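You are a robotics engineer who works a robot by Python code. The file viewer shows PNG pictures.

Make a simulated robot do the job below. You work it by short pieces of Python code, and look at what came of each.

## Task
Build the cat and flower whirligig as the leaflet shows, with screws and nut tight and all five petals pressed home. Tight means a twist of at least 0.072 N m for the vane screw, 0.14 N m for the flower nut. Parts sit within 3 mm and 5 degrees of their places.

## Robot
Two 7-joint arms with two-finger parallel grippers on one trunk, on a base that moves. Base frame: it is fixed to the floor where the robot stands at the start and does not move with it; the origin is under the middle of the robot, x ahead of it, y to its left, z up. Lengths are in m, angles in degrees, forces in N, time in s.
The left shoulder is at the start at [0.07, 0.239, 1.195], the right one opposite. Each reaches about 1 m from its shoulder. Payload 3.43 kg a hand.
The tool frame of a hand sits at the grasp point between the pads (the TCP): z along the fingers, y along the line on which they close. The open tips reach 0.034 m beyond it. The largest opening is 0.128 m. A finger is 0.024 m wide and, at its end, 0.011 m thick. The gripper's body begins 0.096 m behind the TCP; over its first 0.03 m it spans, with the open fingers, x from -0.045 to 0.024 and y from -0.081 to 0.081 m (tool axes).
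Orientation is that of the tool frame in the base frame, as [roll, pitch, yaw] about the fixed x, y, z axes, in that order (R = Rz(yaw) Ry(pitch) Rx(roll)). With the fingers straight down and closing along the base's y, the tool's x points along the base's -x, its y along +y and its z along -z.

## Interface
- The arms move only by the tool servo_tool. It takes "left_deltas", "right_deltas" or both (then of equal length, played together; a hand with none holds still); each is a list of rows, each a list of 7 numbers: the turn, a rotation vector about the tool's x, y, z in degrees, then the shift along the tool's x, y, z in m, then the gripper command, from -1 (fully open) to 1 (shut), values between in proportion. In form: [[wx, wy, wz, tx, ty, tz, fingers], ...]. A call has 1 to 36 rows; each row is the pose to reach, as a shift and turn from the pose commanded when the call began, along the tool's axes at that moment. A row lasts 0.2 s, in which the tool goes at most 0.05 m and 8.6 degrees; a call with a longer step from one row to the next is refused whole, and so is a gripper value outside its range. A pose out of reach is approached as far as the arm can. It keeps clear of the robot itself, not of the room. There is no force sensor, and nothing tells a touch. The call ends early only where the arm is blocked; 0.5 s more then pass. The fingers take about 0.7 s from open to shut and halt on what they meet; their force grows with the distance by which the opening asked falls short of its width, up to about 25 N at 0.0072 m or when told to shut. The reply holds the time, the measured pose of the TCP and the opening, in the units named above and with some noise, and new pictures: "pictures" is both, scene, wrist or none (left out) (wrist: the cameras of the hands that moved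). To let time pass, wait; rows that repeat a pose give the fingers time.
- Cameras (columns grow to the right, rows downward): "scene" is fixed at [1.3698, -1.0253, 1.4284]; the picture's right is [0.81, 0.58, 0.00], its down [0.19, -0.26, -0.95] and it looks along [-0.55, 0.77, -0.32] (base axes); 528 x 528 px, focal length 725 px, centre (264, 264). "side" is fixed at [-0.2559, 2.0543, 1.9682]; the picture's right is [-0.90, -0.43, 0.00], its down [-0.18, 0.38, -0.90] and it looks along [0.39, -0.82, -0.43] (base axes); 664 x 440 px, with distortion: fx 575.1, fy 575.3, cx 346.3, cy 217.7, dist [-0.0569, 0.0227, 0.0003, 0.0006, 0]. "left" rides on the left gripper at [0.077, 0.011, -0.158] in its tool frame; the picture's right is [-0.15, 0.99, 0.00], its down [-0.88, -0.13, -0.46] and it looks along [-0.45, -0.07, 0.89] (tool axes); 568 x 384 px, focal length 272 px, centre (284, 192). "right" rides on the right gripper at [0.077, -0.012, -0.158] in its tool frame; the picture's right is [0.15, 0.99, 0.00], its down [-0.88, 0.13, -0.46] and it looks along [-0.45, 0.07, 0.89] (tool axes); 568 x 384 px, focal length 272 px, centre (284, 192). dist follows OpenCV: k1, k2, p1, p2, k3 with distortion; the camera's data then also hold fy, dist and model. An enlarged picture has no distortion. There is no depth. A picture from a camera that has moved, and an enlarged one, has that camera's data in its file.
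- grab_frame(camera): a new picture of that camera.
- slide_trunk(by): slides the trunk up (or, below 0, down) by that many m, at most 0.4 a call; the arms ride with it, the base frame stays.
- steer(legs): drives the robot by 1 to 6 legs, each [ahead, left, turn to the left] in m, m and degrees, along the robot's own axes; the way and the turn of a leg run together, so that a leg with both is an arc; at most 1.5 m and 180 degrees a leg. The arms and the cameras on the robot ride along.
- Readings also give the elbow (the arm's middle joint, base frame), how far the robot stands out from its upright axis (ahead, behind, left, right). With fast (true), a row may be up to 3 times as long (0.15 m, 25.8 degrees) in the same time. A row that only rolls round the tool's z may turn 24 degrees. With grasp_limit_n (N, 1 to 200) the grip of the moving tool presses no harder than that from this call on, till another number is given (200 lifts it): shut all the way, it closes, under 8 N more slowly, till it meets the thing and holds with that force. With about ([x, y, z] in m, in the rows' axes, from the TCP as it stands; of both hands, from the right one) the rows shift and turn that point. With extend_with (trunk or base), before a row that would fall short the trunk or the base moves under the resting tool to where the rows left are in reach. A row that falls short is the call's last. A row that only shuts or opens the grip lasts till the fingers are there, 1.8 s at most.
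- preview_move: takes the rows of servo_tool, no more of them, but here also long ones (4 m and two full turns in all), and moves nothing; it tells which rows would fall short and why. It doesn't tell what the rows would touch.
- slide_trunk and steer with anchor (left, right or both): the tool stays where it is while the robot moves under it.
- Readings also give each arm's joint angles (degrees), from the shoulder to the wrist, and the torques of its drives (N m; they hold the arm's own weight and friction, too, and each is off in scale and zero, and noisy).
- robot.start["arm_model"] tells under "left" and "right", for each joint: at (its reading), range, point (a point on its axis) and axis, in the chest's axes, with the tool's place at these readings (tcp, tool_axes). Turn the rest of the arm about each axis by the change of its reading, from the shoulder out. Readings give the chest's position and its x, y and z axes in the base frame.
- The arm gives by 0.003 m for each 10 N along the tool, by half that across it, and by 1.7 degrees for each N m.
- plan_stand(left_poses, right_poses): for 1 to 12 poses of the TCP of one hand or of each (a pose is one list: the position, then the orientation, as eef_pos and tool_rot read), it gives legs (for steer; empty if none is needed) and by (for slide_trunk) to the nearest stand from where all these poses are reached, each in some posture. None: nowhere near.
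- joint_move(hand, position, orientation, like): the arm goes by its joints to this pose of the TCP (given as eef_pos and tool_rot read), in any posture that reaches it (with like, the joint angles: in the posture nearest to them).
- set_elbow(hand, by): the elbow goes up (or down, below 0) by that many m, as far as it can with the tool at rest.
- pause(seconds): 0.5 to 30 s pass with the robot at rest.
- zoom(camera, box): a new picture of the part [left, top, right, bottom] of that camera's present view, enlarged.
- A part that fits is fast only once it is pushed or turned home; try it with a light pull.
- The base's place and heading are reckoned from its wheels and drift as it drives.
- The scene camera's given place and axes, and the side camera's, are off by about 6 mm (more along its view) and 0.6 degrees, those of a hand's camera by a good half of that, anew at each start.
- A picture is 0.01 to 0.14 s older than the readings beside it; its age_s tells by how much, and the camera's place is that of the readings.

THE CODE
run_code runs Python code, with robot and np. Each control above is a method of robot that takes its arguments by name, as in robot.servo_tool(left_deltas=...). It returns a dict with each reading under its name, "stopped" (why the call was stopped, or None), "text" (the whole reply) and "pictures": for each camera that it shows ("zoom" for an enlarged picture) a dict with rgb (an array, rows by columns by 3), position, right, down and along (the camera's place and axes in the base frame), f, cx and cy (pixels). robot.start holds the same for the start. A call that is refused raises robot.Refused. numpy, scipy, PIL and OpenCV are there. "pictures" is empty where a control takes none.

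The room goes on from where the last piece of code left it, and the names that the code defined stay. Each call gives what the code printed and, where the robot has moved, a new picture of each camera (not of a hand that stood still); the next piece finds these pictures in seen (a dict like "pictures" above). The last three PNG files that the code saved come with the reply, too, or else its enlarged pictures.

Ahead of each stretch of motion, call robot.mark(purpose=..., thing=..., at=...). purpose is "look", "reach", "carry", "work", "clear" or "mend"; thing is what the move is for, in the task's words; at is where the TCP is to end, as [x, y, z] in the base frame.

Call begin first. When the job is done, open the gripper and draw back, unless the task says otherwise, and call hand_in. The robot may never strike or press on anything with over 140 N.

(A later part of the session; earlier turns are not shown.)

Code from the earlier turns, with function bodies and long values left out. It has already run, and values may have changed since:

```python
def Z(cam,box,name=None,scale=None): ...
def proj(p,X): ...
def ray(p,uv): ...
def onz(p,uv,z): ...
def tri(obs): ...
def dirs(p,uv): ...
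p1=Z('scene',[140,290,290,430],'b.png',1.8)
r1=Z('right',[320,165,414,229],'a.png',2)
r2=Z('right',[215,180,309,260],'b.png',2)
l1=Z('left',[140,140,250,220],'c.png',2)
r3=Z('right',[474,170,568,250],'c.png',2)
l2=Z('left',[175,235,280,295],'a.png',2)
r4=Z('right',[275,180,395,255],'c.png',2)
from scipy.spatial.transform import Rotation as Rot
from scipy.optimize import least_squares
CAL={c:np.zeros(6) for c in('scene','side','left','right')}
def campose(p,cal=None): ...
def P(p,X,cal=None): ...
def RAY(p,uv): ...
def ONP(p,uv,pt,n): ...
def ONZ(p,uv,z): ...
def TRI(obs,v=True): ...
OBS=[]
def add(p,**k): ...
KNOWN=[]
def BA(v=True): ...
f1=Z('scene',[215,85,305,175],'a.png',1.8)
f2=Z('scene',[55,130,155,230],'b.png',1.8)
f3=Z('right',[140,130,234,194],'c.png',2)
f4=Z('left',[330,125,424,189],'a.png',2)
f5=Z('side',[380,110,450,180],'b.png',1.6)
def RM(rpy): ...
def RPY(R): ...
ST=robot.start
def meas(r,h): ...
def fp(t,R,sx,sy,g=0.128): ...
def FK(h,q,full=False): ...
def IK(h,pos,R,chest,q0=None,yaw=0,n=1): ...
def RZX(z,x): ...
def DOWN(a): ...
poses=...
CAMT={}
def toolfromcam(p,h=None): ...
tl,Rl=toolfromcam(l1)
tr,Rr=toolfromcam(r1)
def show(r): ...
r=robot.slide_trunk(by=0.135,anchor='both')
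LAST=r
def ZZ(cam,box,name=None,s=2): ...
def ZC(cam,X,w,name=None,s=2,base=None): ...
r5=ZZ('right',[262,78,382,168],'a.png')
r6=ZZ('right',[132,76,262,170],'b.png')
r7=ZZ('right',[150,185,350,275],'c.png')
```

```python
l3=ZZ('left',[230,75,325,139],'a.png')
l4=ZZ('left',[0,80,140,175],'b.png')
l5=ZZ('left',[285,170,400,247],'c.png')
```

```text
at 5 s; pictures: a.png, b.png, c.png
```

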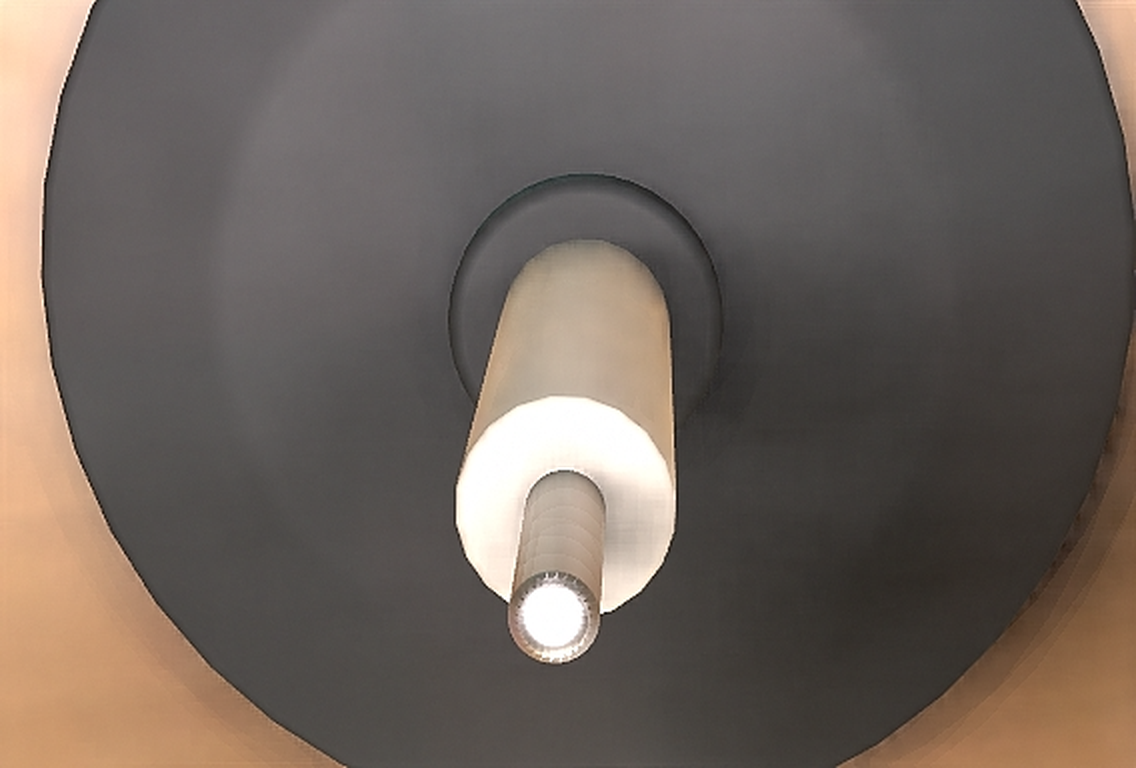

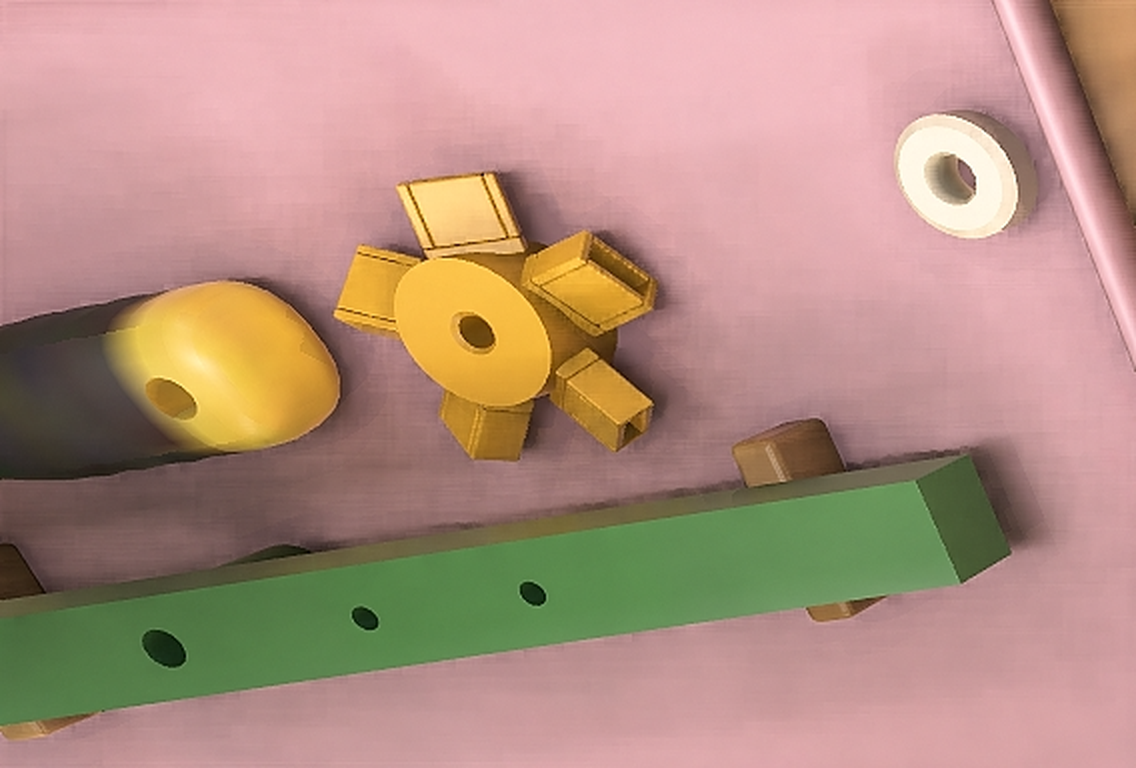

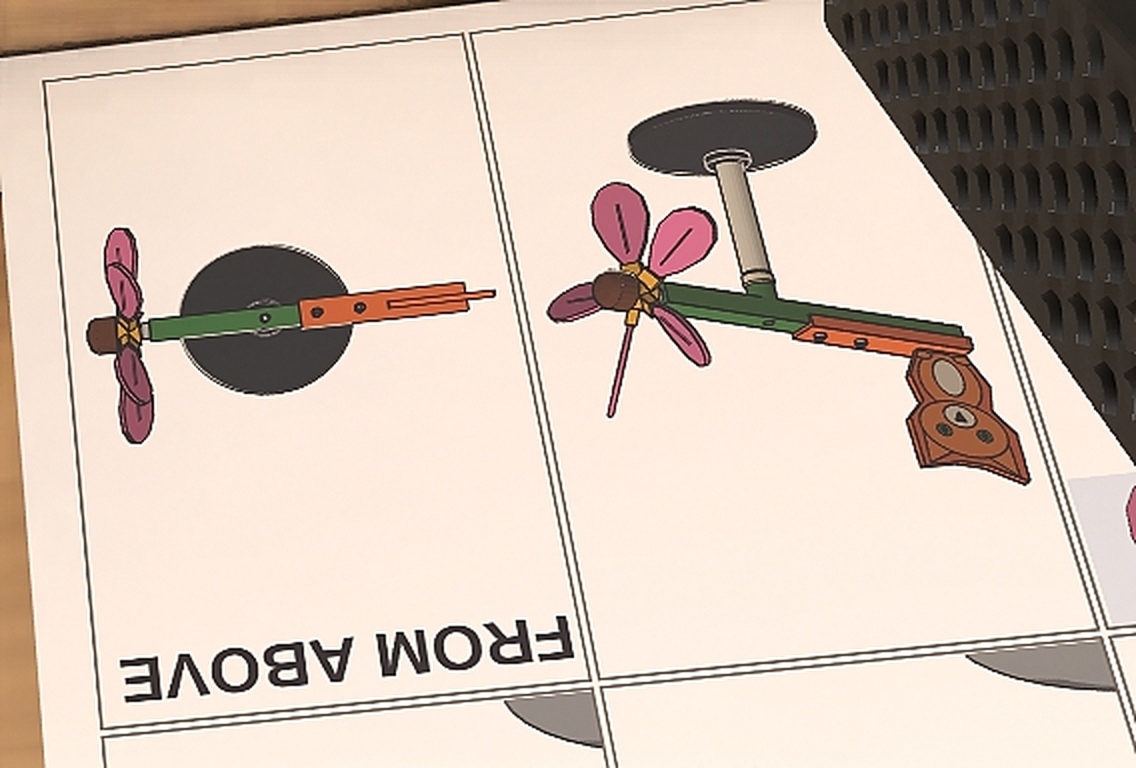

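```python
f6=ZZ('scene',[290,85,378,173],'a.png',1.8)
f7=ZZ('scene',[180,135,268,223],'b.png',1.8)
l6=ZZ('left',[0,175,140,305],'c.png',2)
```

```text
at 5 s; pictures: a.png, b.png, c.png
```

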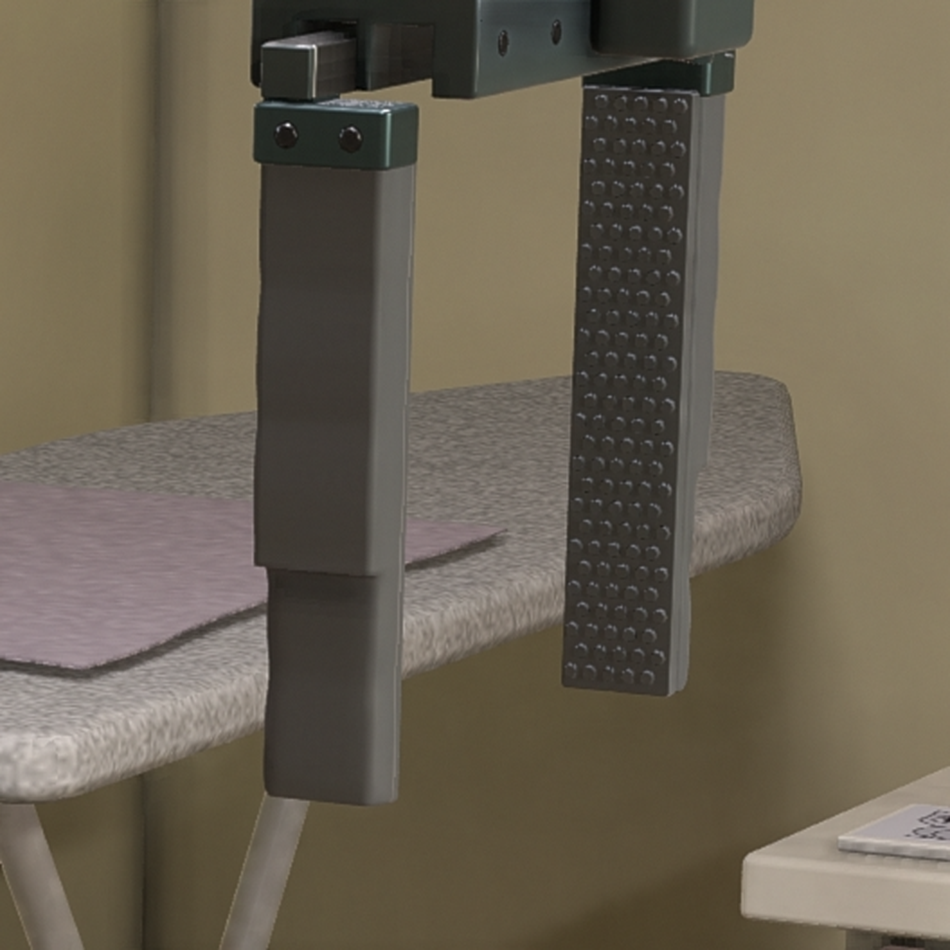

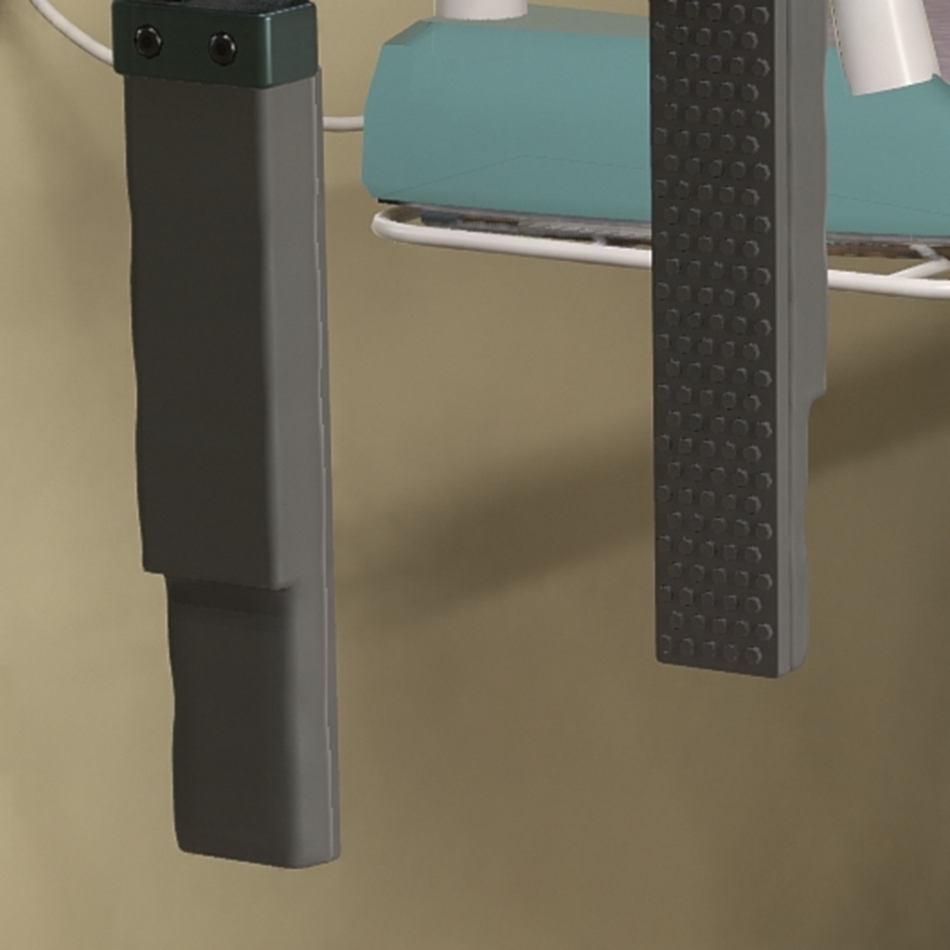

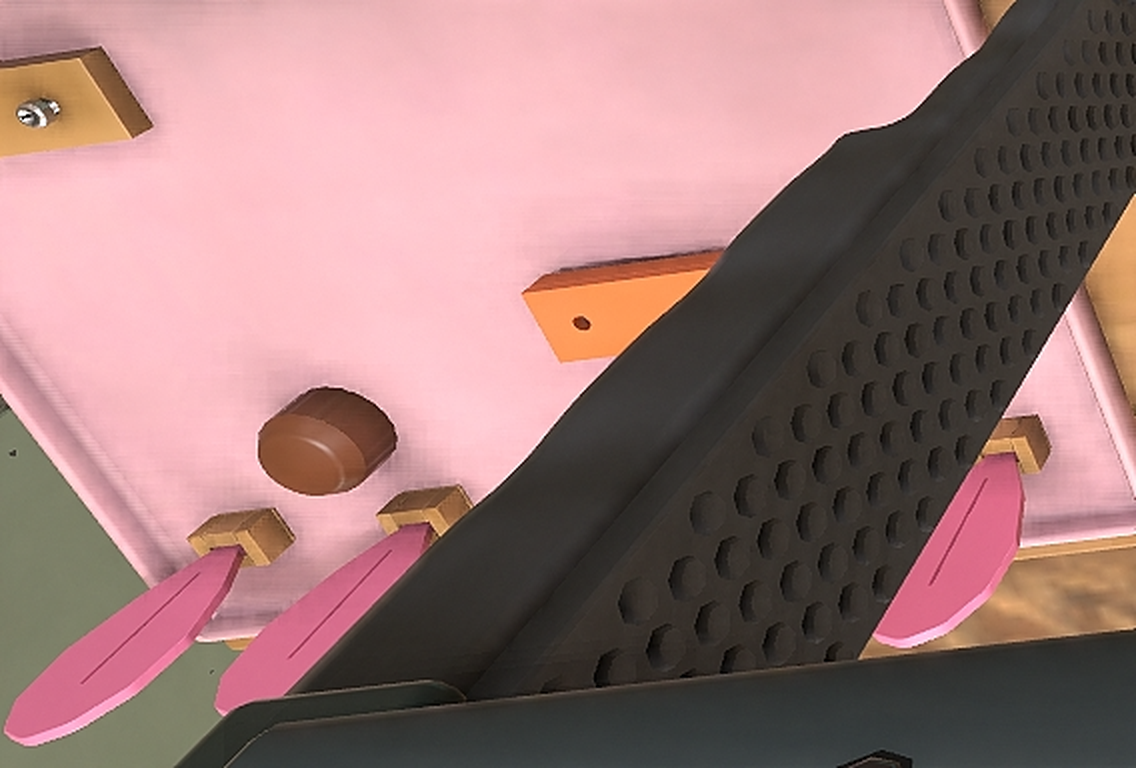

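```python
for p in (r1,r2,r3,r4,l1,l2): p['ep']=0
CAL['odo']=np.zeros(6)
def odoT(cal): 
    c=cal['odo'];return Rot.from_rotvec(c[:3]).as_matrix(),c[3:]
def campose(p,cal=None):
    cal=cal or CAL;c=cal[p['cam']]
    if '_R' not in p:
        R=np.stack([p['right'],p['down'],p['along']],1);U,_,Vt=np.linalg.svd(R);p['_R']=U@Vt
    R=p['_R'];o=np.array(p['position'])+R@c[3:];R=R@Rot.from_rotvec(c[:3]).as_matrix()
    if p.get('ep')==0:
        Q,t=odoT(cal);return Q@o+t,Q@R
    return o,R
K0=[]
for Y,p,uv,sg in KNOWN:
    if p['cam'] in('left','right'):
        q=dict(p);q.pop('ep',None);K0.append((Y,q,uv,sg,1))
    else: K0.append((Y,p,uv,sg,0))
tl,Rl=toolfromcam(l3);tr,Rr=toolfromcam(r5)
K0+=[(fp(t,R,sx,sy),p,np.array(uv,float),6e-4,1) for p,t,R,sx,sy,uv in [(f6,tl,Rl,1,1,(562,686)),(f6,tl,Rl,-1,1,(669,696)),(f6,tl,Rl,-1,-1,(398,800)),(f7,tr,Rr,1,1,(657,662)),(f7,tr,Rr,-1,1,(780,678)),(f7,tr,Rr,-1,-1,(341,858))]]
add(r5,hub=(374,260),bead=(941,258),h1=(140,530),h2=(342,558),tTm=(826,567),tTp=(798,680),tBm=(805,536),hang=(52,236))
add(r6,big=(942,490),nTm=(399,354),nTp=(402,473),axle=(170,369),dtip=(91,80),sA=(280,674),bmm=(192,583),hang=(1095,243))
add(r7,c1=(636,335),c2=(747,348),cmm=(596,292),cpm=(589,365))
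add(l3,pin=(554,617),post=(565,507))
add(l4,bead=(950,178),hub=(473,333),big=(164,648),h1=(365,618),h2=(533,593),tTm=(915,481),tTp=(960,584),tBm=(969,454),tBp=(1012,552),hang=(171,398))
add(l6,c1=(581,323),cmm=(523,293),cpm=(561,362),sB=(30,115),bmp=(81,56),bpp=(133,138))
def BA(v=True):
    names=sorted({o[0] for o in OBS});cams=list(CAL);nc=6*len(cams);idx={n:i for i,n in enumerate(names)}
    X0=[TRI([(p,uv) for n,p,uv in OBS if n==m],False) for m in names]
    def res(x):
        cal={c:x[6*i:6*i+6] for i,c in enumerate(cams)};X=x[nc:].reshape(-1,3);r=[];cache={}
        def PP(p,Y):
            if id(p) not in cache: cache[id(p)]=campose(p,cal)
            o,R=cache[id(p)];Y=(Y-o)@R
            return np.array([p['cx']+p['f']*Y[0]/Y[2],p['cy']+p['f']*Y[1]/Y[2]])*p['s']
        for n,p,uv in OBS:
            Y=X[idx[n]];dist=np.linalg.norm(Y-p['position'])
            sig=np.hypot(1.2,0.0002*p['f']*p['s']/dist*(p['cam'] in('left','right')))
            r+=list((PP(p,Y)-uv)/sig)
        Q,t=odoT(cal)
        for Y,p,uv,sg,ep in K0:
            if ep==0: Y=Q@Y+t
            dist=np.linalg.norm(Y-p['position'])
            r+=list((PP(p,Y)-uv)/(sg*p['f']*p['s']/dist))
        for c in cams:
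            if c=='odo':
                r+=list(cal[c][:3]/np.radians([.03,.03,.4]))+list(cal[c][3:]/np.array([.005,.005,.0005]));continue
            k=0.55 if c in('left','right') else 1
            r+=list(cal[c][:3]/np.radians(0.45*k))+list(cal[c][3:]/(np.array([.004,.004,.007])*k))
        return np.array(r)
    s=least_squares(res,np.r_[np.concatenate([CAL[c] for c in cams]),np.ravel(X0)],loss='soft_l1',x_scale=0.001)
    for i,c in enumerate(cams):
        CAL[c]=s.x[6*i:6*i+6];print(c,np.degrees(CAL[c][:3]),CAL[c][3:]*1000)
    PT={n:s.x[nc+3*i:nc+3+3*i] for i,n in enumerate(names)}
    if v:
        for n in names: print(n,PT[n],' '.join('%d,%d'%tuple(np.round(P(p,PT[n])-uv)) for m,p,uv in OBS if m==n))
        Q,t=odoT(CAL)
        print('known',' | '.join(p['cam'][:2]+' %d,%d'%tuple(np.round(P(p,Y if ep else Q@Y+t)-uv)) for Y,p,uv,sg,ep in K0))
    return PT
PT=BA()
```

```text
scene [-0.1208 -0.1103 -0.2047] [1.5339 6.7814 2.2445]
side [ 0.0339 -0.3366  0.0422] [10.9108 -2.914  -1.091 ]
left [ 0.0713  0.0407 -0.2647] [ 3.0793 -1.276   6.1875]
right [-0.1065  0.3988  0.2208] [-3.1731 -0.8755 -2.5194]
odo [-0.0152  0.0332  0.0698] [ 0.3791 -0.8165 -1.0204]
P1 [ 0.9308 -0.2465  0.9639] -3,0 -1,0
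P2 [ 0.9221 -0.1719  0.9641] -2,0 -1,0
P3 [ 0.914  -0.098   0.9637] -3,0 -1,0
P4 [ 0.9059 -0.0239  0.9639] -3,0 -1,0
P5 [0.8973 0.0508 0.9639] -3,0 -1,0
axle [ 0.684  -0.2839  0.8958] -2,0 0,2 1,0
bead [0.5855 0.0355 0.878 ] -1,1 1,0 0,0 1,-1 0,2
big [ 0.6682 -0.1405  0.9057] 1,0 0,1 0,0 2,1 0,0 0,-1
bmm [ 0.735  -0.2879  0.873 ] 2,0 0,-1 0,0
bmp [ 0.7263 -0.2091  0.8739] -1,0 0,0 1,0
bpm [ 0.7637 -0.2844  0.8739] 0,0 0,0
bpp [ 0.7552 -0.2059  0.8742] 0,0 -1,0 0,-2
c1 [ 0.8267 -0.0767  0.884 ] 0,0 2,-1 1,1 1,1 0,0
c2 [ 0.8228 -0.04    0.8839] 0,0 2,-1 1,1 1,0
cmm [ 0.8143 -0.0929  0.8834] 0,0 1,1 1,0 1,2 -2,0
cpm [ 0.8423 -0.0896  0.8837] 0,0 1,0 1,0 -1,-1
dtip [ 0.6415 -0.3101  0.8711] 0,0 1,0 0,1
h1 [ 0.6635 -0.0959  0.9058] 1,0 -1,0 2,0 1,0 0,0
h2 [ 0.6594 -0.0592  0.9058] 1,0 0,-1 1,0 1,0 0,0
hang [ 0.6189 -0.1225  0.8974] 0,0 0,0 2,1 0,0 0,0 0,0
hub [ 0.6106 -0.066   0.8859] 0,0 0,0 1,0 0,0 1,0
nTm [ 0.6682 -0.2404  0.9046] 0,0 -1,-1 0,1
nTp [ 0.6897 -0.238   0.9054] 0,0 0,1 0,0
pin [0.5922 0.2977 1.0556] 0,0 0,0 0,1
post [0.5921 0.2977 1.0106] 0,0 -1,0 1,1
sA [ 0.7466 -0.2667  0.8811] 0,0 1,1 -1,-1
sB [ 0.7427 -0.2273  0.8812] 1,0 -1,0 0,-1
tBm [0.6389 0.0269 0.8863] 3,-1 -1,0 0,-1 -1,1
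tBp [0.6604 0.029  0.8859] 1,-2 -1,0 -2,1
tTm [0.6393 0.0266 0.9056] -1,0 1,-1 -1,-1 0,-1 -1,1
tTp [0.6607 0.0292 0.9057] 0,0 0,0 0,-1 0,-2 0,0
known ri -1,-1 | ri -5,7 | ri 1,0 | ri -1,-2 | le -2,-8 | le 1,-2 | le 0,-4 | le 0,8 | sc -2,-1 | sc 0,1 | sc 2,-3 | sc -2,1 | sc 0,2 | sc 1,-1 | si -1,2 | si -1,4 | sc -1,-2 | sc 2,-1 | sc 3,-4 | sc -2,0 | sc 1,1 | sc 2,-3
at 5 s; pictures: none, as the robot has not moved
```

```python
from scipy.spatial.transform import Slerp
print('floor',ONP(p1,(521,794),PT['bpm'],np.array([0,1.,0])),ONP(p1,(416,767),PT['bmm'],np.array([0,1.,0])),'rim',ONZ(r5,(1000,400),0.875))
def G(w): return float(np.clip(1-2*w/0.128,-1,1))
CMD={};GR={'left':-1.,'right':-1.};HS=('left','right')
def pose(h):
    return toolfromcam(robot.grab_frame(camera=h)['pictures'][h],h)
def sync(*hs):
    for h in hs or HS: CMD[h]=pose(h)
def plan(h,wps,v=0.2,w=38,blend=0.04,start=None,g0=None):
    """wps: (pos,R,grip[,speed]); None keeps. returns [(pos,R,grip)] each 0.2 s, corners rounded"""
    t,R=start or CMD[h];g=GR[h] if g0 is None else g0;K=[(np.array(t),R,g,v)]
    for wp in wps:
        a=K[-1];K.append((a[0] if wp[0] is None else np.array(wp[0],float),a[1] if wp[1] is None else wp[1],a[2] if wp[2] is None else wp[2],wp[3] if len(wp)>3 else v))
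    T=[0]
    for a,b in zip(K,K[1:]):
        T.append(T[-1]+max(np.linalg.norm(b[0]-a[0])/b[3],np.degrees(Rot.from_matrix(a[1].T@b[1]).magnitude())/w,0.2))
    T=np.array(T);n=int(np.ceil((T[-1]+0.2)/0.2-1e-6));sl=Slerp(T,Rot.from_matrix([k[1] for k in K]));out=[]
    Pp=np.array([k[0] for k in K]);Gg=[k[2] for k in K];sc=T[-1]/((n-1)*0.2)
    for i in range(1,n+1):
        ts=np.clip((i*0.2-0.1+np.linspace(-.1,.1,7)*(1.6 if i<n-1 else 1))*sc,0,T[-1]) if i<n else np.array([T[-1]])
        out.append((np.array([np.interp(ts,T,Pp[:,j]).mean() for j in range(3)]),sl(ts).mean().as_matrix(),float(np.interp(ts,T,Gg).mean())))
    return out
def rows(h,seq):
    t,R=CMD[h]
    return [[*map(float,np.degrees(Rot.from_matrix(R.T@Q).as_rotvec())),*map(float,R.T@(p-t)),float(np.clip(g,-1,1))] for p,Q,g in seq]
def run(v=True,kw={},**S):
    global LAST
    n=max(len(s) for s in S.values());S={h:s+[s[-1]]*(n-len(s)) for h,s in S.items()}
    nc=int(np.ceil(n/36));m=int(np.ceil(n/nc))
    for i in range(0,n,m):
        r=robot.servo_tool(**{h+'_deltas':rows(h,s[i:i+m]) for h,s in S.items()},**kw);LAST=r
        for h,s in S.items(): e=s[i:i+m][-1];CMD[h]=(e[0],e[1]);GR[h]=e[2]
        if r['stopped']: print('STOPPED',r['stopped'],r['text']);break
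    if v:
        for h in S: rep(h)
    return r
def rep(h):
    r=LAST;t,R=pose(h)
    print(h,'t',r['t'],'pos',t,'err mm',np.round((t-CMD[h][0])*1000,2),'deg',np.round(np.degrees(Rot.from_matrix(R@CMD[h][1].T).as_rotvec()),2),'read',np.round((np.array(r[h+'_eef_pos'])-t)*1000,1),'gap',r[h+'_finger_gap'],'\n   q',r[h+'_joint angles'],'tau',r[h+'_joint torques'])
def prev(**S):
    n=max(len(s) for s in S.values());S={h:s+[s[-1]]*(n-len(s)) for h,s in S.items()}
    k=int(np.ceil(n/36));S={h:s[::-1][::k][::-1] for h,s in S.items()}
    print(robot.preview_move(**{h+'_deltas':rows(h,s) for h,s in S.items()})['text'])
sync()
ub=PT['h2']-(PT['nTm']+PT['nTp'])/2;ub[2]=0;ub/=np.linalg.norm(ub);AZ=np.degrees(np.arctan2(ub[1],ub[0]));print(AZ)
UP=np.array([0,0,1.])
gb=PT['big']-0.04*ub
L=plan('left',[(PT['bead']+[0,0.06,0.17],DOWN(AZ+165),G(0.06)),(PT['bead']+[0,0,0.075],DOWN(AZ+180),G(0.045))])
Rr_=plan('right',[(gb+[0,-0.03,0.13],DOWN(AZ),G(0.06))])
print(len(L),len(Rr_));prev(left=L,right=Rr_)
```

```text
floor [ 0.7635 -0.2844  0.8659] [ 0.7342 -0.2879  0.8648] rim [0.6076 0.0572 0.875 ]
96.19112277372184
14 13
every row is in reach
at 5 s; pictures: scene, side
```

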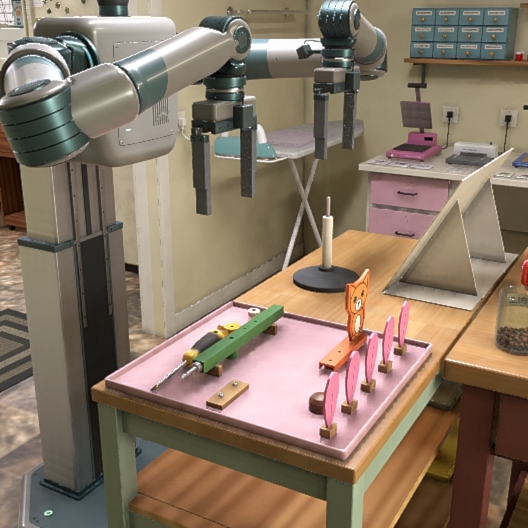

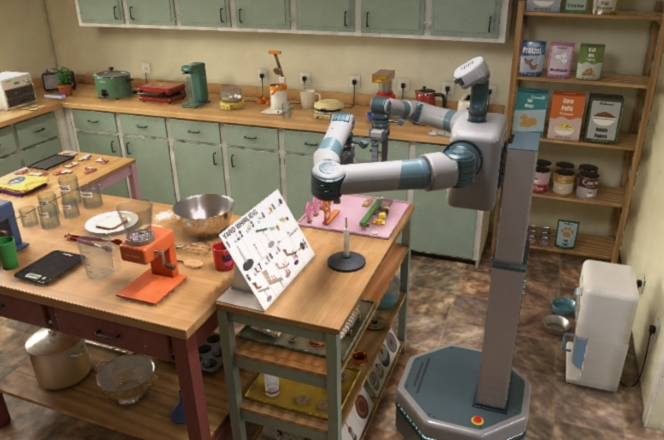

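```python
robot.mark(purpose='reach',thing='bead (left) and beam (right)',at=[float(x) for x in PT['bead']+[0,0,0.022]])
run(left=L,right=Rr_)
l7=ZC('left',PT['bead']+[0,-0.02,0],200,'a.png')
r8=ZC('right',PT['big']+[0,0.02,0],230,'b.png')
r9=ZC('right',PT['nTm']+[0.02,-0.02,0],200,'c.png')
```

```text
left t 8.8 pos [0.5862 0.033  0.9544] err mm [ 0.67 -2.5   1.37] deg [-0.06  0.    0.18] read [-0.9  1.  -1.8] gap 0.0451 
   q [73.0, 4.3, -93.5, 104.9, -107.7, 89.7, 11.3] tau [23.51, -0.08, 10.17, 2.26, -0.17, 0.02, -0.18]
right t 8.8 pos [ 0.6722 -0.2098  1.0373] err mm [-0.32  0.42  1.61] deg [-0.02  0.22  0.29] read [-0.7 -1.3 -0.6] gap 0.0599 
   q [74.6, 63.3, -79.3, 119.0, -97.6, 90.6, -35.5] tau [20.54, 4.75, 8.72, 2.85, 0.28, -0.16, -0.15]
at 9 s; pictures: scene, right, left, side, a.png, b.png, c.png
```

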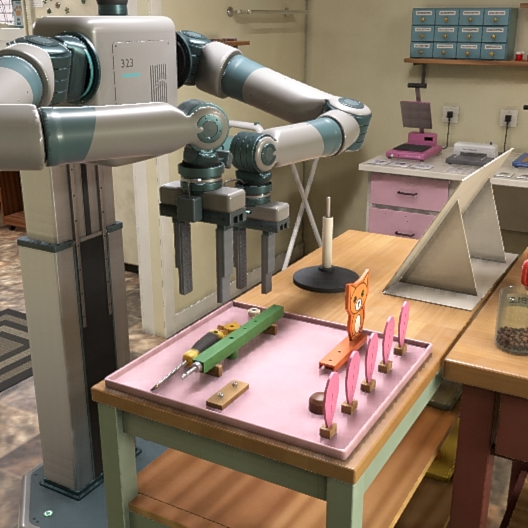

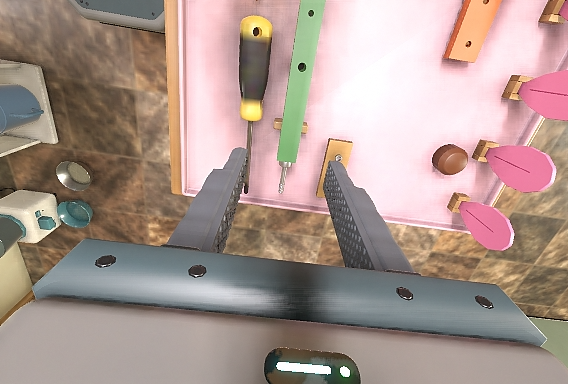

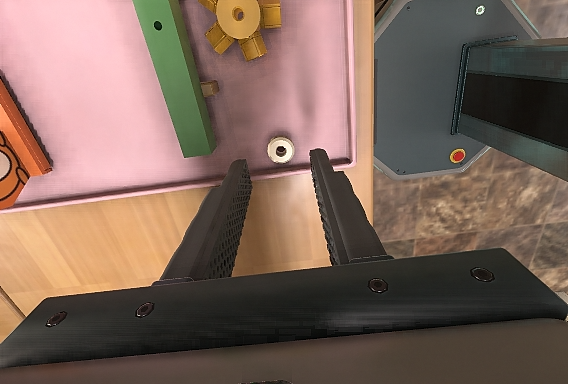

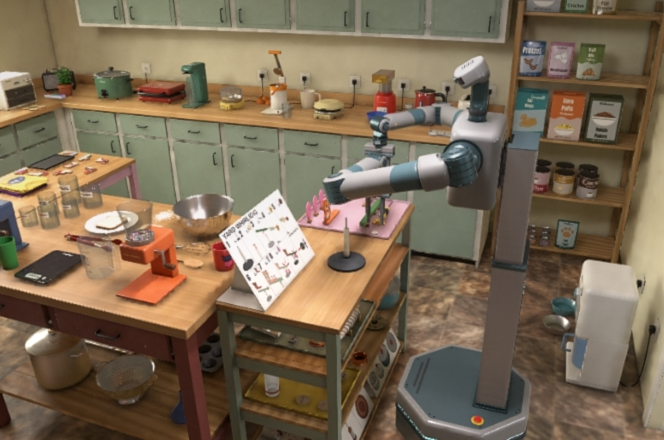

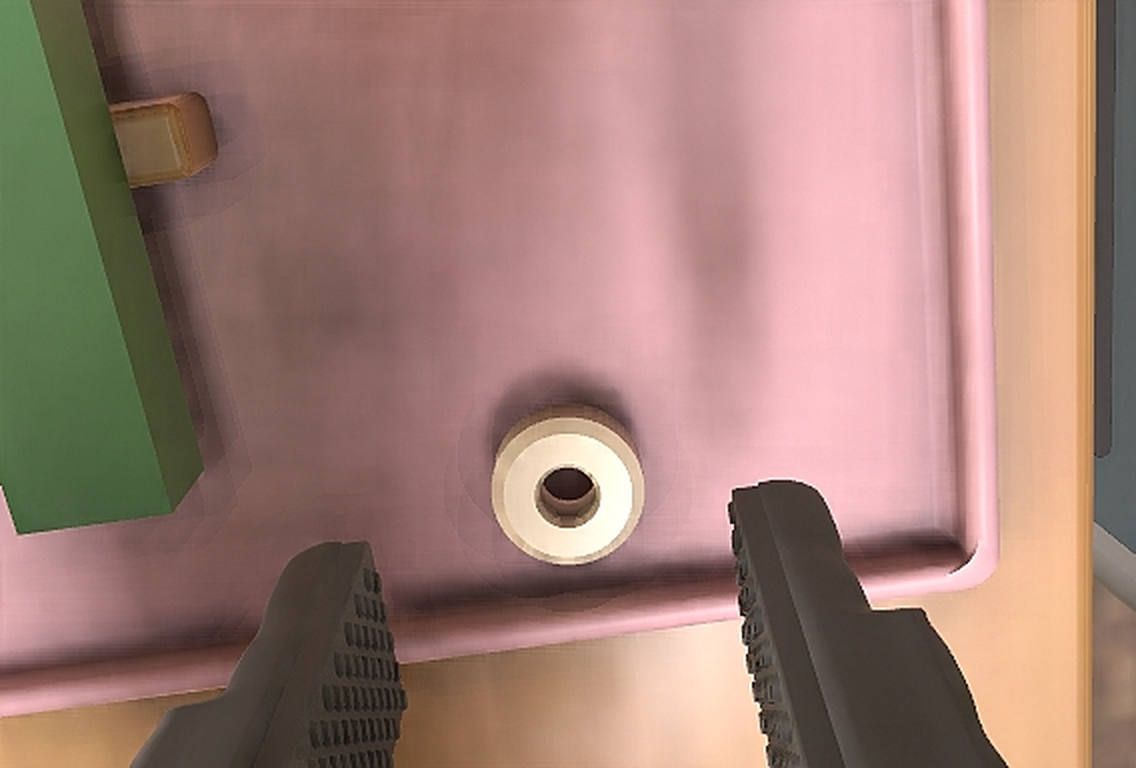

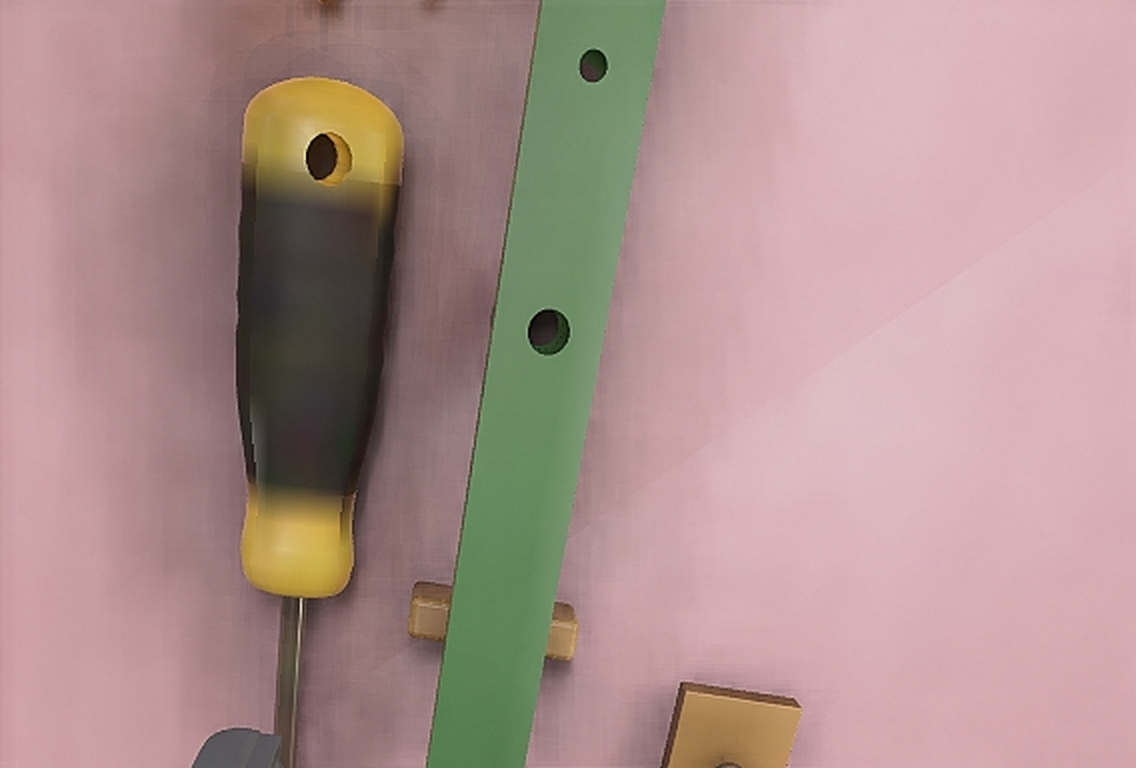

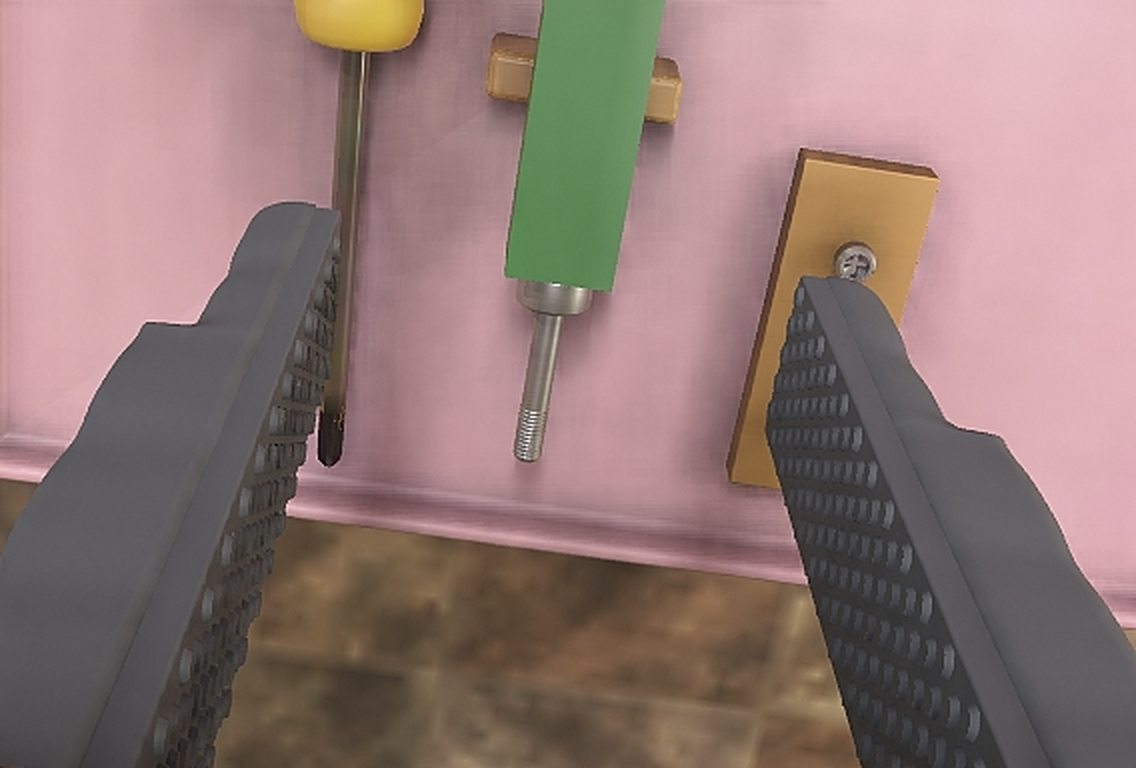

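```python
gl=dict(seen['left'],cam='left',s=1)
for p,k in [(l7,dict(bead=(568,497),tTm=(171,515),tTp=(16,535),tBm=(204,468))),(r8,dict(big=(549,332),h1=(593,66),hang=(329,159))),(r9,dict(nTm=(504,277),nTp=(612,292),sB=(855,265),bmp=(805,159),bpp=(939,179),bmm=(729,482),dtip=(328,466)))]:
    for n,uv in k.items(): print(n,np.round(P(p,PT[n])-uv,1),np.round((ONZ(p,uv,PT[n][2])-PT[n])*1000,2))
    add(p,**k)
print(pose('left')[0],toolfromcam(gl)[0],toolfromcam(l7)[0])
PT=BA()
```

```text
bead [ 3.1 13.4] [ 0.41 -2.19  0.  ]
tTm [ 3.8 11.2] [ 0.27 -1.62  0.  ]
tTp [ 6.7 14.1] [ 0.52 -2.07  0.  ]
tBm [ 4.2 16.5] [ 0.26 -2.54  0.  ]
big [-9.1 -3.8] [ 1.93 -0.2   0.  ]
h1 [-8.7 -5.1] [ 1.77 -0.33  0.  ]
hang [-10.6  -4.4] [ 2.13 -0.19  0.  ]
nTm [-8.2 -6. ] [ 1.91 -0.81  0.  ]
nTp [-9.5 -4.8] [ 2.13 -0.49  0.  ]
sB [-7.8 -3.8] [ 1.93 -0.38  0.  ]
bmp [-6.6 -6. ] [ 1.81 -0.89  0.  ]
bpp [-8.5 -5.8] [ 2.24 -0.74  0.  ]
bmm [-6.1 -7. ] [ 1.99 -1.42  0.  ]
dtip [-9.1 -3.8] [ 2.28 -0.44  0.  ]
[0.5862 0.033  0.9544] [0.5862 0.033  0.9544] [0.5862 0.033  0.9544]
scene [-0.1594 -0.2144 -0.2137] [ 4.203   6.2935 -1.4773]
side [ 0.0576 -0.4065  0.0566] [13.3787 -2.1137 -6.2421]
left [ 0.1031  0.0266 -0.365 ] [ 3.0212 -0.6729  6.1688]
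right [-0.2292  0.1766  0.0317] [-2.4359 -1.1664 -2.4415]
odo [-0.0093  0.0279  0.0524] [ 0.467  -0.8624 -0.7918]
P1 [ 0.9327 -0.2474  0.9641] -3,0 -1,0
P2 [ 0.9239 -0.1727  0.9642] -2,0 -1,0
P3 [ 0.9157 -0.0987  0.9638] -3,0 -1,0
P4 [ 0.9074 -0.0245  0.9639] -3,0 -1,0
P5 [0.8988 0.0502 0.9639] -3,0 -1,0
axle [ 0.6855 -0.2853  0.8958] -2,0 0,2 1,0
bead [0.5863 0.0343 0.8773] -1,3 0,0 0,0 1,-2 0,2 -1,2
big [ 0.6694 -0.1414  0.9056] 1,0 0,1 0,0 1,1 0,0 1,-1 -1,1
bmm [ 0.7366 -0.2895  0.8731] 1,-1 -1,-1 -1,-1 1,-1
bmp [ 0.7277 -0.2103  0.8738] -1,0 0,-1 0,1 1,0
bpm [ 0.7655 -0.2858  0.874 ] 0,0 0,0
bpp [ 0.7568 -0.2071  0.8742] 0,0 -1,0 0,-1 0,0
c1 [ 0.8281 -0.0774  0.8837] 0,0 2,-1 1,1 2,0 0,0
c2 [ 0.824  -0.0407  0.8837] 0,0 3,-1 0,1 1,0
cmm [ 0.8156 -0.0937  0.8832] 0,0 1,1 0,0 1,1 -2,0
cpm [ 0.8438 -0.0904  0.8835] 0,0 1,0 1,0 -1,0
dtip [ 0.6431 -0.3117  0.8711] 0,0 1,0 0,1 -1,0
h1 [ 0.6645 -0.0969  0.9056] 1,0 0,0 2,0 0,0 0,0 -1,0
h2 [ 0.6604 -0.0602  0.9055] 1,0 0,0 1,0 1,0 0,0
hang [ 0.62   -0.1236  0.8973] 1,0 0,1 2,1 0,0 0,0 1,0 -2,1
hub [ 0.6115 -0.0672  0.8856] 0,0 0,1 1,-1 0,-1 1,0
nTm [ 0.6696 -0.2417  0.9046] 0,0 -1,-1 0,1 0,-1
nTp [ 0.6912 -0.2391  0.9053] 0,0 0,1 1,0 -1,0
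pin [0.5926 0.2974 1.0555] 0,0 0,0 0,0
post [0.5925 0.2974 1.0104] 0,0 -1,0 1,1
sA [ 0.7484 -0.268   0.8811] 1,0 0,0 -1,-1
sB [ 0.7441 -0.2284  0.8811] 1,-1 0,-1 0,-1 0,1
tBm [0.6399 0.0256 0.8855] 1,-1 -1,0 -2,-2 -2,0 -1,3
tBp [0.6614 0.0282 0.8854] 1,-2 -1,0 -2,1
tTm [0.64   0.0257 0.9052] -1,1 1,-2 -1,-1 1,0 -1,1 -1,0
tTp [0.6617 0.0282 0.9053] 0,1 0,0 0,-1 -1,-1 0,0 1,2
known ri 4,0 | ri -2,7 | ri 4,-5 | ri 2,-7 | le 0,-16 | le 2,-10 | le 3,-10 | le 2,1 | sc -2,-2 | sc 0,0 | sc 1,-4 | sc -1,0 | sc 0,0 | sc 3,-3 | si 0,3 | si -1,4 | sc -1,-2 | sc 1,-1 | sc 1,-4 | sc -3,-1 | sc -1,1 | sc 0,-3
at 9 s; pictures: none, as the robot has not moved
```

```python
for i in range(4):
    r=robot.pause(seconds=0.5);LAST=r
    for h in HS:
        t,R=pose(h);tm,Rm=meas(r,h)
        tk,Rk=FK(h,r[h+'_joint angles']);C=np.array(r['chest axes']).T;tk=C@tk+r['chest position']
        print(h,'cam',np.round((t-CMD[h][0])*1000,2),np.round(np.degrees(Rot.from_matrix(R@CMD[h][1].T).as_rotvec()),2),'read',np.round((tm-CMD[h][0])*1000,2),np.round(np.degrees(Rot.from_matrix(Rm@CMD[h][1].T).as_rotvec()),2),'fk',np.round((tk-CMD[h][0])*1000,2),r[h+'_joint torques'],r[h+'_finger_gap'])
    print(r['chest position'],r['robot x, y, heading'])
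```

```text
left cam [ 0.73 -2.46  1.49] [-0.05  0.01  0.18] read [-0.12 -1.47 -0.34] [-0.11  0.09  0.21] fk [-1.14 -2.    2.17] [23.19, -0.47, 9.94, 2.08, -0.27, -0.05, -0.2] 0.0451
right cam [-0.03  0.94  2.  ] [-0.01  0.22  0.29] read [-0.73 -0.37  1.36] [0.1  0.01 0.41] fk [-3.85 -0.98  3.89] [20.34, 5.27, 8.06, 2.0, 0.02, -0.1, -0.25] 0.0599
[0.1342, 0.0831, 1.3288] [0.1298, 0.088, 6.1]
left cam [ 0.75 -2.56  1.49] [-0.05  0.01  0.17] read [-0.02 -1.47 -0.34] [-0.11  0.09  0.21] fk [-1.14 -2.    2.17] [23.01, -0.6, 9.82, 2.0, -0.28, -0.04, -0.22] 0.0451
right cam [-1.05  1.09  1.93] [-0.07  0.06  0.32] read [-0.73 -0.27  1.06] [0.1  0.01 0.51] fk [-3.65 -0.62  3.89] [19.99, 4.94, 8.54, 2.22, 0.08, -0.02, -0.2] 0.0599
[0.1342, 0.0831, 1.3288] [0.1298, 0.088, 6.1]
left cam [ 0.75 -2.56  1.49] [-0.05  0.01  0.17] read [-0.12 -1.47 -0.34] [-0.11  0.09  0.21] fk [-1.14 -2.    2.17] [22.9, -0.54, 10.02, 1.91, -0.3, -0.07, -0.22] 0.0451
right cam [-1.05  1.09  1.83] [-0.07  0.06  0.32] read [-0.83 -0.27  1.06] [0.1  0.01 0.51] fk [-3.65 -0.62  3.89] [19.39, 4.92, 8.37, 2.49, 0.07, -0.03, -0.15] 0.0599
[0.1342, 0.0831, 1.3288] [0.1298, 0.088, 6.1]
left cam [ 0.74 -2.56  1.49] [-0.05  0.02  0.17] read [-0.12 -1.47 -0.34] [-0.11  0.09  0.21] fk [-1.79 -2.07  1.51] [23.02, -0.49, 9.96, 1.99, -0.26, -0.05, -0.22] 0.0451
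right cam [-1.06  1.09  1.83] [-0.07  0.06  0.32] read [-0.83 -0.27  1.06] [0.1  0.01 0.51] fk [-3.65 -0.62  3.89] [20.34, 5.4, 8.43, 2.33, 0.16, -0.1, -0.14] 0.0599
[0.1342, 0.0831, 1.3288] [0.1298, 0.088, 6.1]
at 11 s; pictures: scene, side
```

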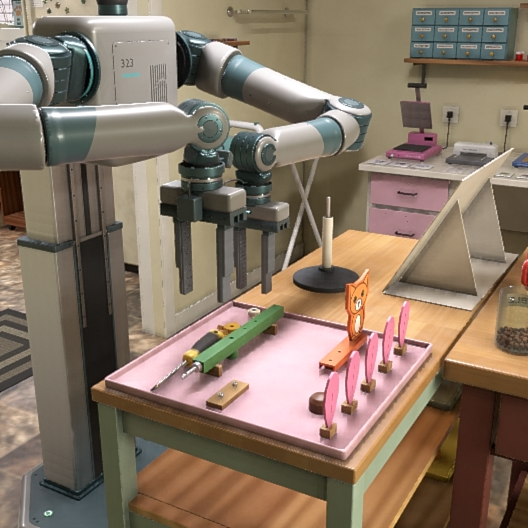

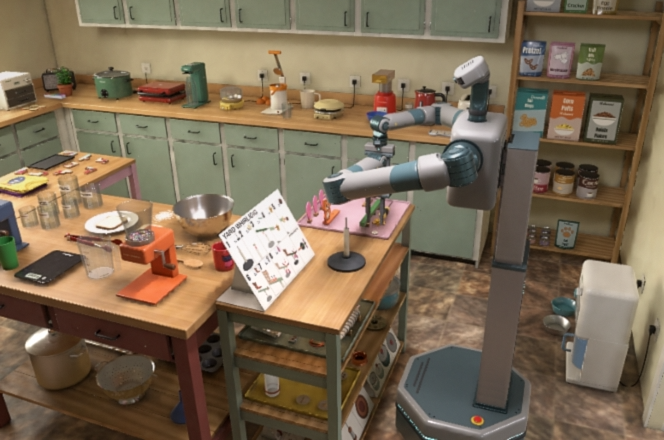

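```python
def gkey(p): return p['cam']+str(np.round(p['position'],4))
GRP={}
def campose(p,cal=None,grp=None):
    cal=cal or CAL;grp=GRP if grp is None else grp;c=cal[p['cam']]
    if '_R' not in p:
        R=np.stack([p['right'],p['down'],p['along']],1);U,_,Vt=np.linalg.svd(R);p['_R']=U@Vt
    if '_k' not in p: p['_k']=gkey(p)
    R=p['_R'];o=np.array(p['position'])+R@c[3:];R=R@Rot.from_rotvec(c[:3]).as_matrix()
    if p['_k'] in grp and not p.get('rel'):
        g=grp[p['_k']];o=o+g[3:];R=Rot.from_rotvec(g[:3]).as_matrix()@R
    if p.get('ep')==0:
        Q,t=odoT(cal);return Q@o+t,Q@R
    return o,R
for i,(Y,p,uv,sg,ep) in enumerate(K0):
    if p['cam'] in HS:
        q=dict(p);q['rel']=True;K0[i]=(Y,q,uv,2e-4,ep)
    else: K0[i]=(Y,p,uv,1.2e-3,ep)
def BA(v=True):
    from scipy.sparse import lil_matrix
    names=sorted({o[0] for o in OBS});cams=list(CAL);gs=sorted({gkey(p) for n,p,uv in OBS if p['cam'] in HS});nc=6*len(cams);ng=nc+6*len(gs);idx={n:i for i,n in enumerate(names)}
    X0=[TRI([(p,uv) for n,p,uv in OBS if n==m],False) for m in names]
    def res(x):
        cal={c:x[6*i:6*i+6] for i,c in enumerate(cams)};grp={c:x[nc+6*i:nc+6*i+6] for i,c in enumerate(gs)};X=x[ng:].reshape(-1,3);r=[];cache={}
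        def PP(p,Y):
            if id(p) not in cache: cache[id(p)]=campose(p,cal,grp)
            o,R=cache[id(p)];Y=(Y-o)@R
            return np.array([p['cx']+p['f']*Y[0]/Y[2],p['cy']+p['f']*Y[1]/Y[2]])*p['s']
        for n,p,uv in OBS: r+=list((PP(p,X[idx[n]])-uv)/1.2)
        Q,t=odoT(cal)
        for Y,p,uv,sg,ep in K0:
            if ep==0: Y=Q@Y+t
            r+=list((PP(p,Y)-uv)/(sg*p['f']*p['s']/np.linalg.norm(Y-p['position'])))
        for c in cams:
            if c=='odo':
                r+=list(cal[c][:3]/np.radians([.03,.03,.4]))+list(cal[c][3:]/np.array([.005,.005,.0005]));continue
            k=0.55 if c in HS else 1
            r+=list(cal[c][:3]/np.radians(0.45*k))+list(cal[c][3:]/(np.array([.004,.004,.007])*k))
        for g in gs: r+=list(grp[g][:3]/np.radians(0.1))+list(grp[g][3:]/0.0008)
        return np.array(r)
    s=least_squares(res,np.r_[np.concatenate([CAL[c] for c in cams]),np.concatenate([GRP.get(g,np.zeros(6)) for g in gs]),np.ravel(X0)],loss='soft_l1',x_scale=0.001,max_nfev=25)
    for i,c in enumerate(cams):
        CAL[c]=s.x[6*i:6*i+6];print(c,np.degrees(CAL[c][:3]),CAL[c][3:]*1000)
    for i,c in enumerate(gs):
        GRP[c]=s.x[nc+6*i:nc+6*i+6]
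        if v: print(c,np.round(np.degrees(GRP[c][:3]),2),np.round(GRP[c][3:]*1000,2))
    PT={n:s.x[ng+3*i:ng+3+3*i] for i,n in enumerate(names)}
    if v:
        for n in names: print(n,PT[n],' '.join('%d,%d'%tuple(np.round(P(p,PT[n])-uv)) for m,p,uv in OBS if m==n))
        Q,t=odoT(CAL)
        print('known',' | '.join(p['cam'][:2]+' %d,%d'%tuple(np.round(P(p,Y if ep else Q@Y+t)-uv)) for Y,p,uv,sg,ep in K0))
    return PT
PT=BA()
def HE(h): # camera in tool frame
    o,R=CAMT[h];c=CAL[h];return o+R@c[3:],R@Rot.from_rotvec(c[:3]).as_matrix()
def toolpose(p):
    o,R=campose(p);a,B=HE(p['cam']);Q=R@B.T;return o-Q@a,Q
for p in (l7,r8):
    t,R=toolpose(p);h=p['cam'];print(h,(t-CMD[h][0])*1000,np.degrees(Rot.from_matrix(R@CMD[h][1].T).as_rotvec()))
```

```text
scene [-0.19    0.0005 -0.1955] [-1.0557  4.9926  2.2215]
side [ 0.0558 -0.2331  0.1204] [ 6.2304 -2.8525 -4.8025]
left [-0.022   0.0493 -0.0761] [ 2.9508 -1.6816  6.075 ]
right [-0.073   0.1779  0.1842] [-2.3481 -0.728  -2.4928]
odo [-0.0075  0.0123 -0.0035] [ 0.9259 -0.1909 -0.3557]
left[ 0.5838 -0.0446  1.1125] [ 0.07 -0.01  0.02] [0.14 1.54 0.27]
left[0.4168 0.1748 1.3435] [0.01 0.01 0.02] [ 0.01  0.14 -0.12]
left[0.5242 0.3054 1.3425] [-0.06 -0.04 -0.02] [ 1.1  -0.66  0.09]
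right[ 0.3938 -0.2368  1.3137] [ 0.02 -0.    0.04] [0.09 0.35 0.09]
right[ 0.5454 -0.1082  1.3123] [ 0.03 -0.02  0.01] [-0.08  0.11  0.6 ]
right[ 0.6522 -0.1346  1.1954] [-0.01  0.05  0.04] [-1.14 -0.14  0.39]
P1 [ 0.9307 -0.2477  0.965 ] -2,0 -1,0
P2 [ 0.9221 -0.1731  0.965 ] -2,0 -1,0
P3 [ 0.9142 -0.0992  0.9646] -2,0 -1,0
P4 [ 0.9062 -0.0251  0.9647] -2,0 -1,0
P5 [0.8978 0.0495 0.9646] -2,0 -1,0
axle [ 0.6841 -0.2847  0.8966] -2,0 0,2 1,0
bead [0.586  0.0351 0.8782] -1,2 -1,1 0,0 2,0 0,0 0,0
big [ 0.6684 -0.141   0.9063] 1,0 0,0 0,0 1,1 0,0 0,0 0,1
bmm [ 0.7351 -0.2888  0.874 ] 1,-1 -1,-1 -1,-1 1,-1
bmp [ 0.7263 -0.21    0.8746] -2,0 0,-1 0,1 1,0
bpm [ 0.7638 -0.2854  0.8749] 0,0 0,0
bpp [ 0.7553 -0.2067  0.875 ] 0,0 0,0 0,-1 0,0
c1 [ 0.8269 -0.0777  0.8848] 0,0 3,-1 1,1 1,0 0,0
c2 [ 0.823  -0.0409  0.8847] 0,0 3,-1 0,1 0,0
cmm [ 0.8144 -0.0938  0.8841] 0,0 2,1 0,0 1,1 -1,0
cpm [ 0.8425 -0.0906  0.8845] 1,0 1,0 0,0 0,-1
dtip [ 0.6417 -0.3109  0.8719] -1,0 1,0 0,1 -1,1
h1 [ 0.6637 -0.0965  0.9064] 1,0 0,0 2,0 0,0 0,0 0,0
h2 [ 0.6597 -0.0598  0.9063] 1,0 0,0 1,0 0,0 0,0
hang [ 0.6192 -0.123   0.8978] 0,0 0,0 2,1 0,1 0,0 0,0 -1,0
hub [ 0.6109 -0.0665  0.8863] 0,0 0,0 0,0 0,0 0,0
nTm [ 0.6683 -0.2411  0.9055] 0,-1 -1,-1 0,1 0,-1
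nTp [ 0.69   -0.2386  0.9061] 0,0 0,1 0,0 -1,0
pin [0.5935 0.2969 1.0558] 1,0 1,0 0,0
post [0.5934 0.2968 1.0108] 0,0 0,0 0,0
sA [ 0.7468 -0.2675  0.882 ] 1,0 1,1 -1,-2
sB [ 0.7426 -0.228   0.882 ] 0,0 0,-1 0,0 0,1
tBm [0.6395 0.0262 0.8865] 1,0 -1,0 -2,-1 -1,-1 0,1
tBp [0.661  0.0286 0.8865] 1,-1 -1,0 -1,1
tTm [0.6396 0.0262 0.9062] -1,0 1,-1 -1,-1 1,0 0,0 0,-1
tTp [0.6612 0.0286 0.9062] 1,0 -1,1 0,-1 -1,-1 1,0 0,0
known ri 1,-1 | ri -4,7 | ri 2,0 | ri 0,-2 | le -1,-4 | le 2,1 | le 0,-5 | le 0,6 | sc -3,-5 | sc 0,-3 | sc 1,-7 | sc -3,-2 | sc -1,-1 | sc 1,-4 | si -2,2 | si -2,4 | sc -3,-2 | sc -1,-2 | sc 1,-4 | sc -1,1 | sc 1,3 | sc 4,0
left [ 0.8067 -0.7799  1.7277] [ 0.0021 -0.0123  0.2015]
right [-1.5518  0.2497  1.9954] [-0.0295  0.2677  0.3242]
at 11 s; pictures: none, as the robot has not moved
```

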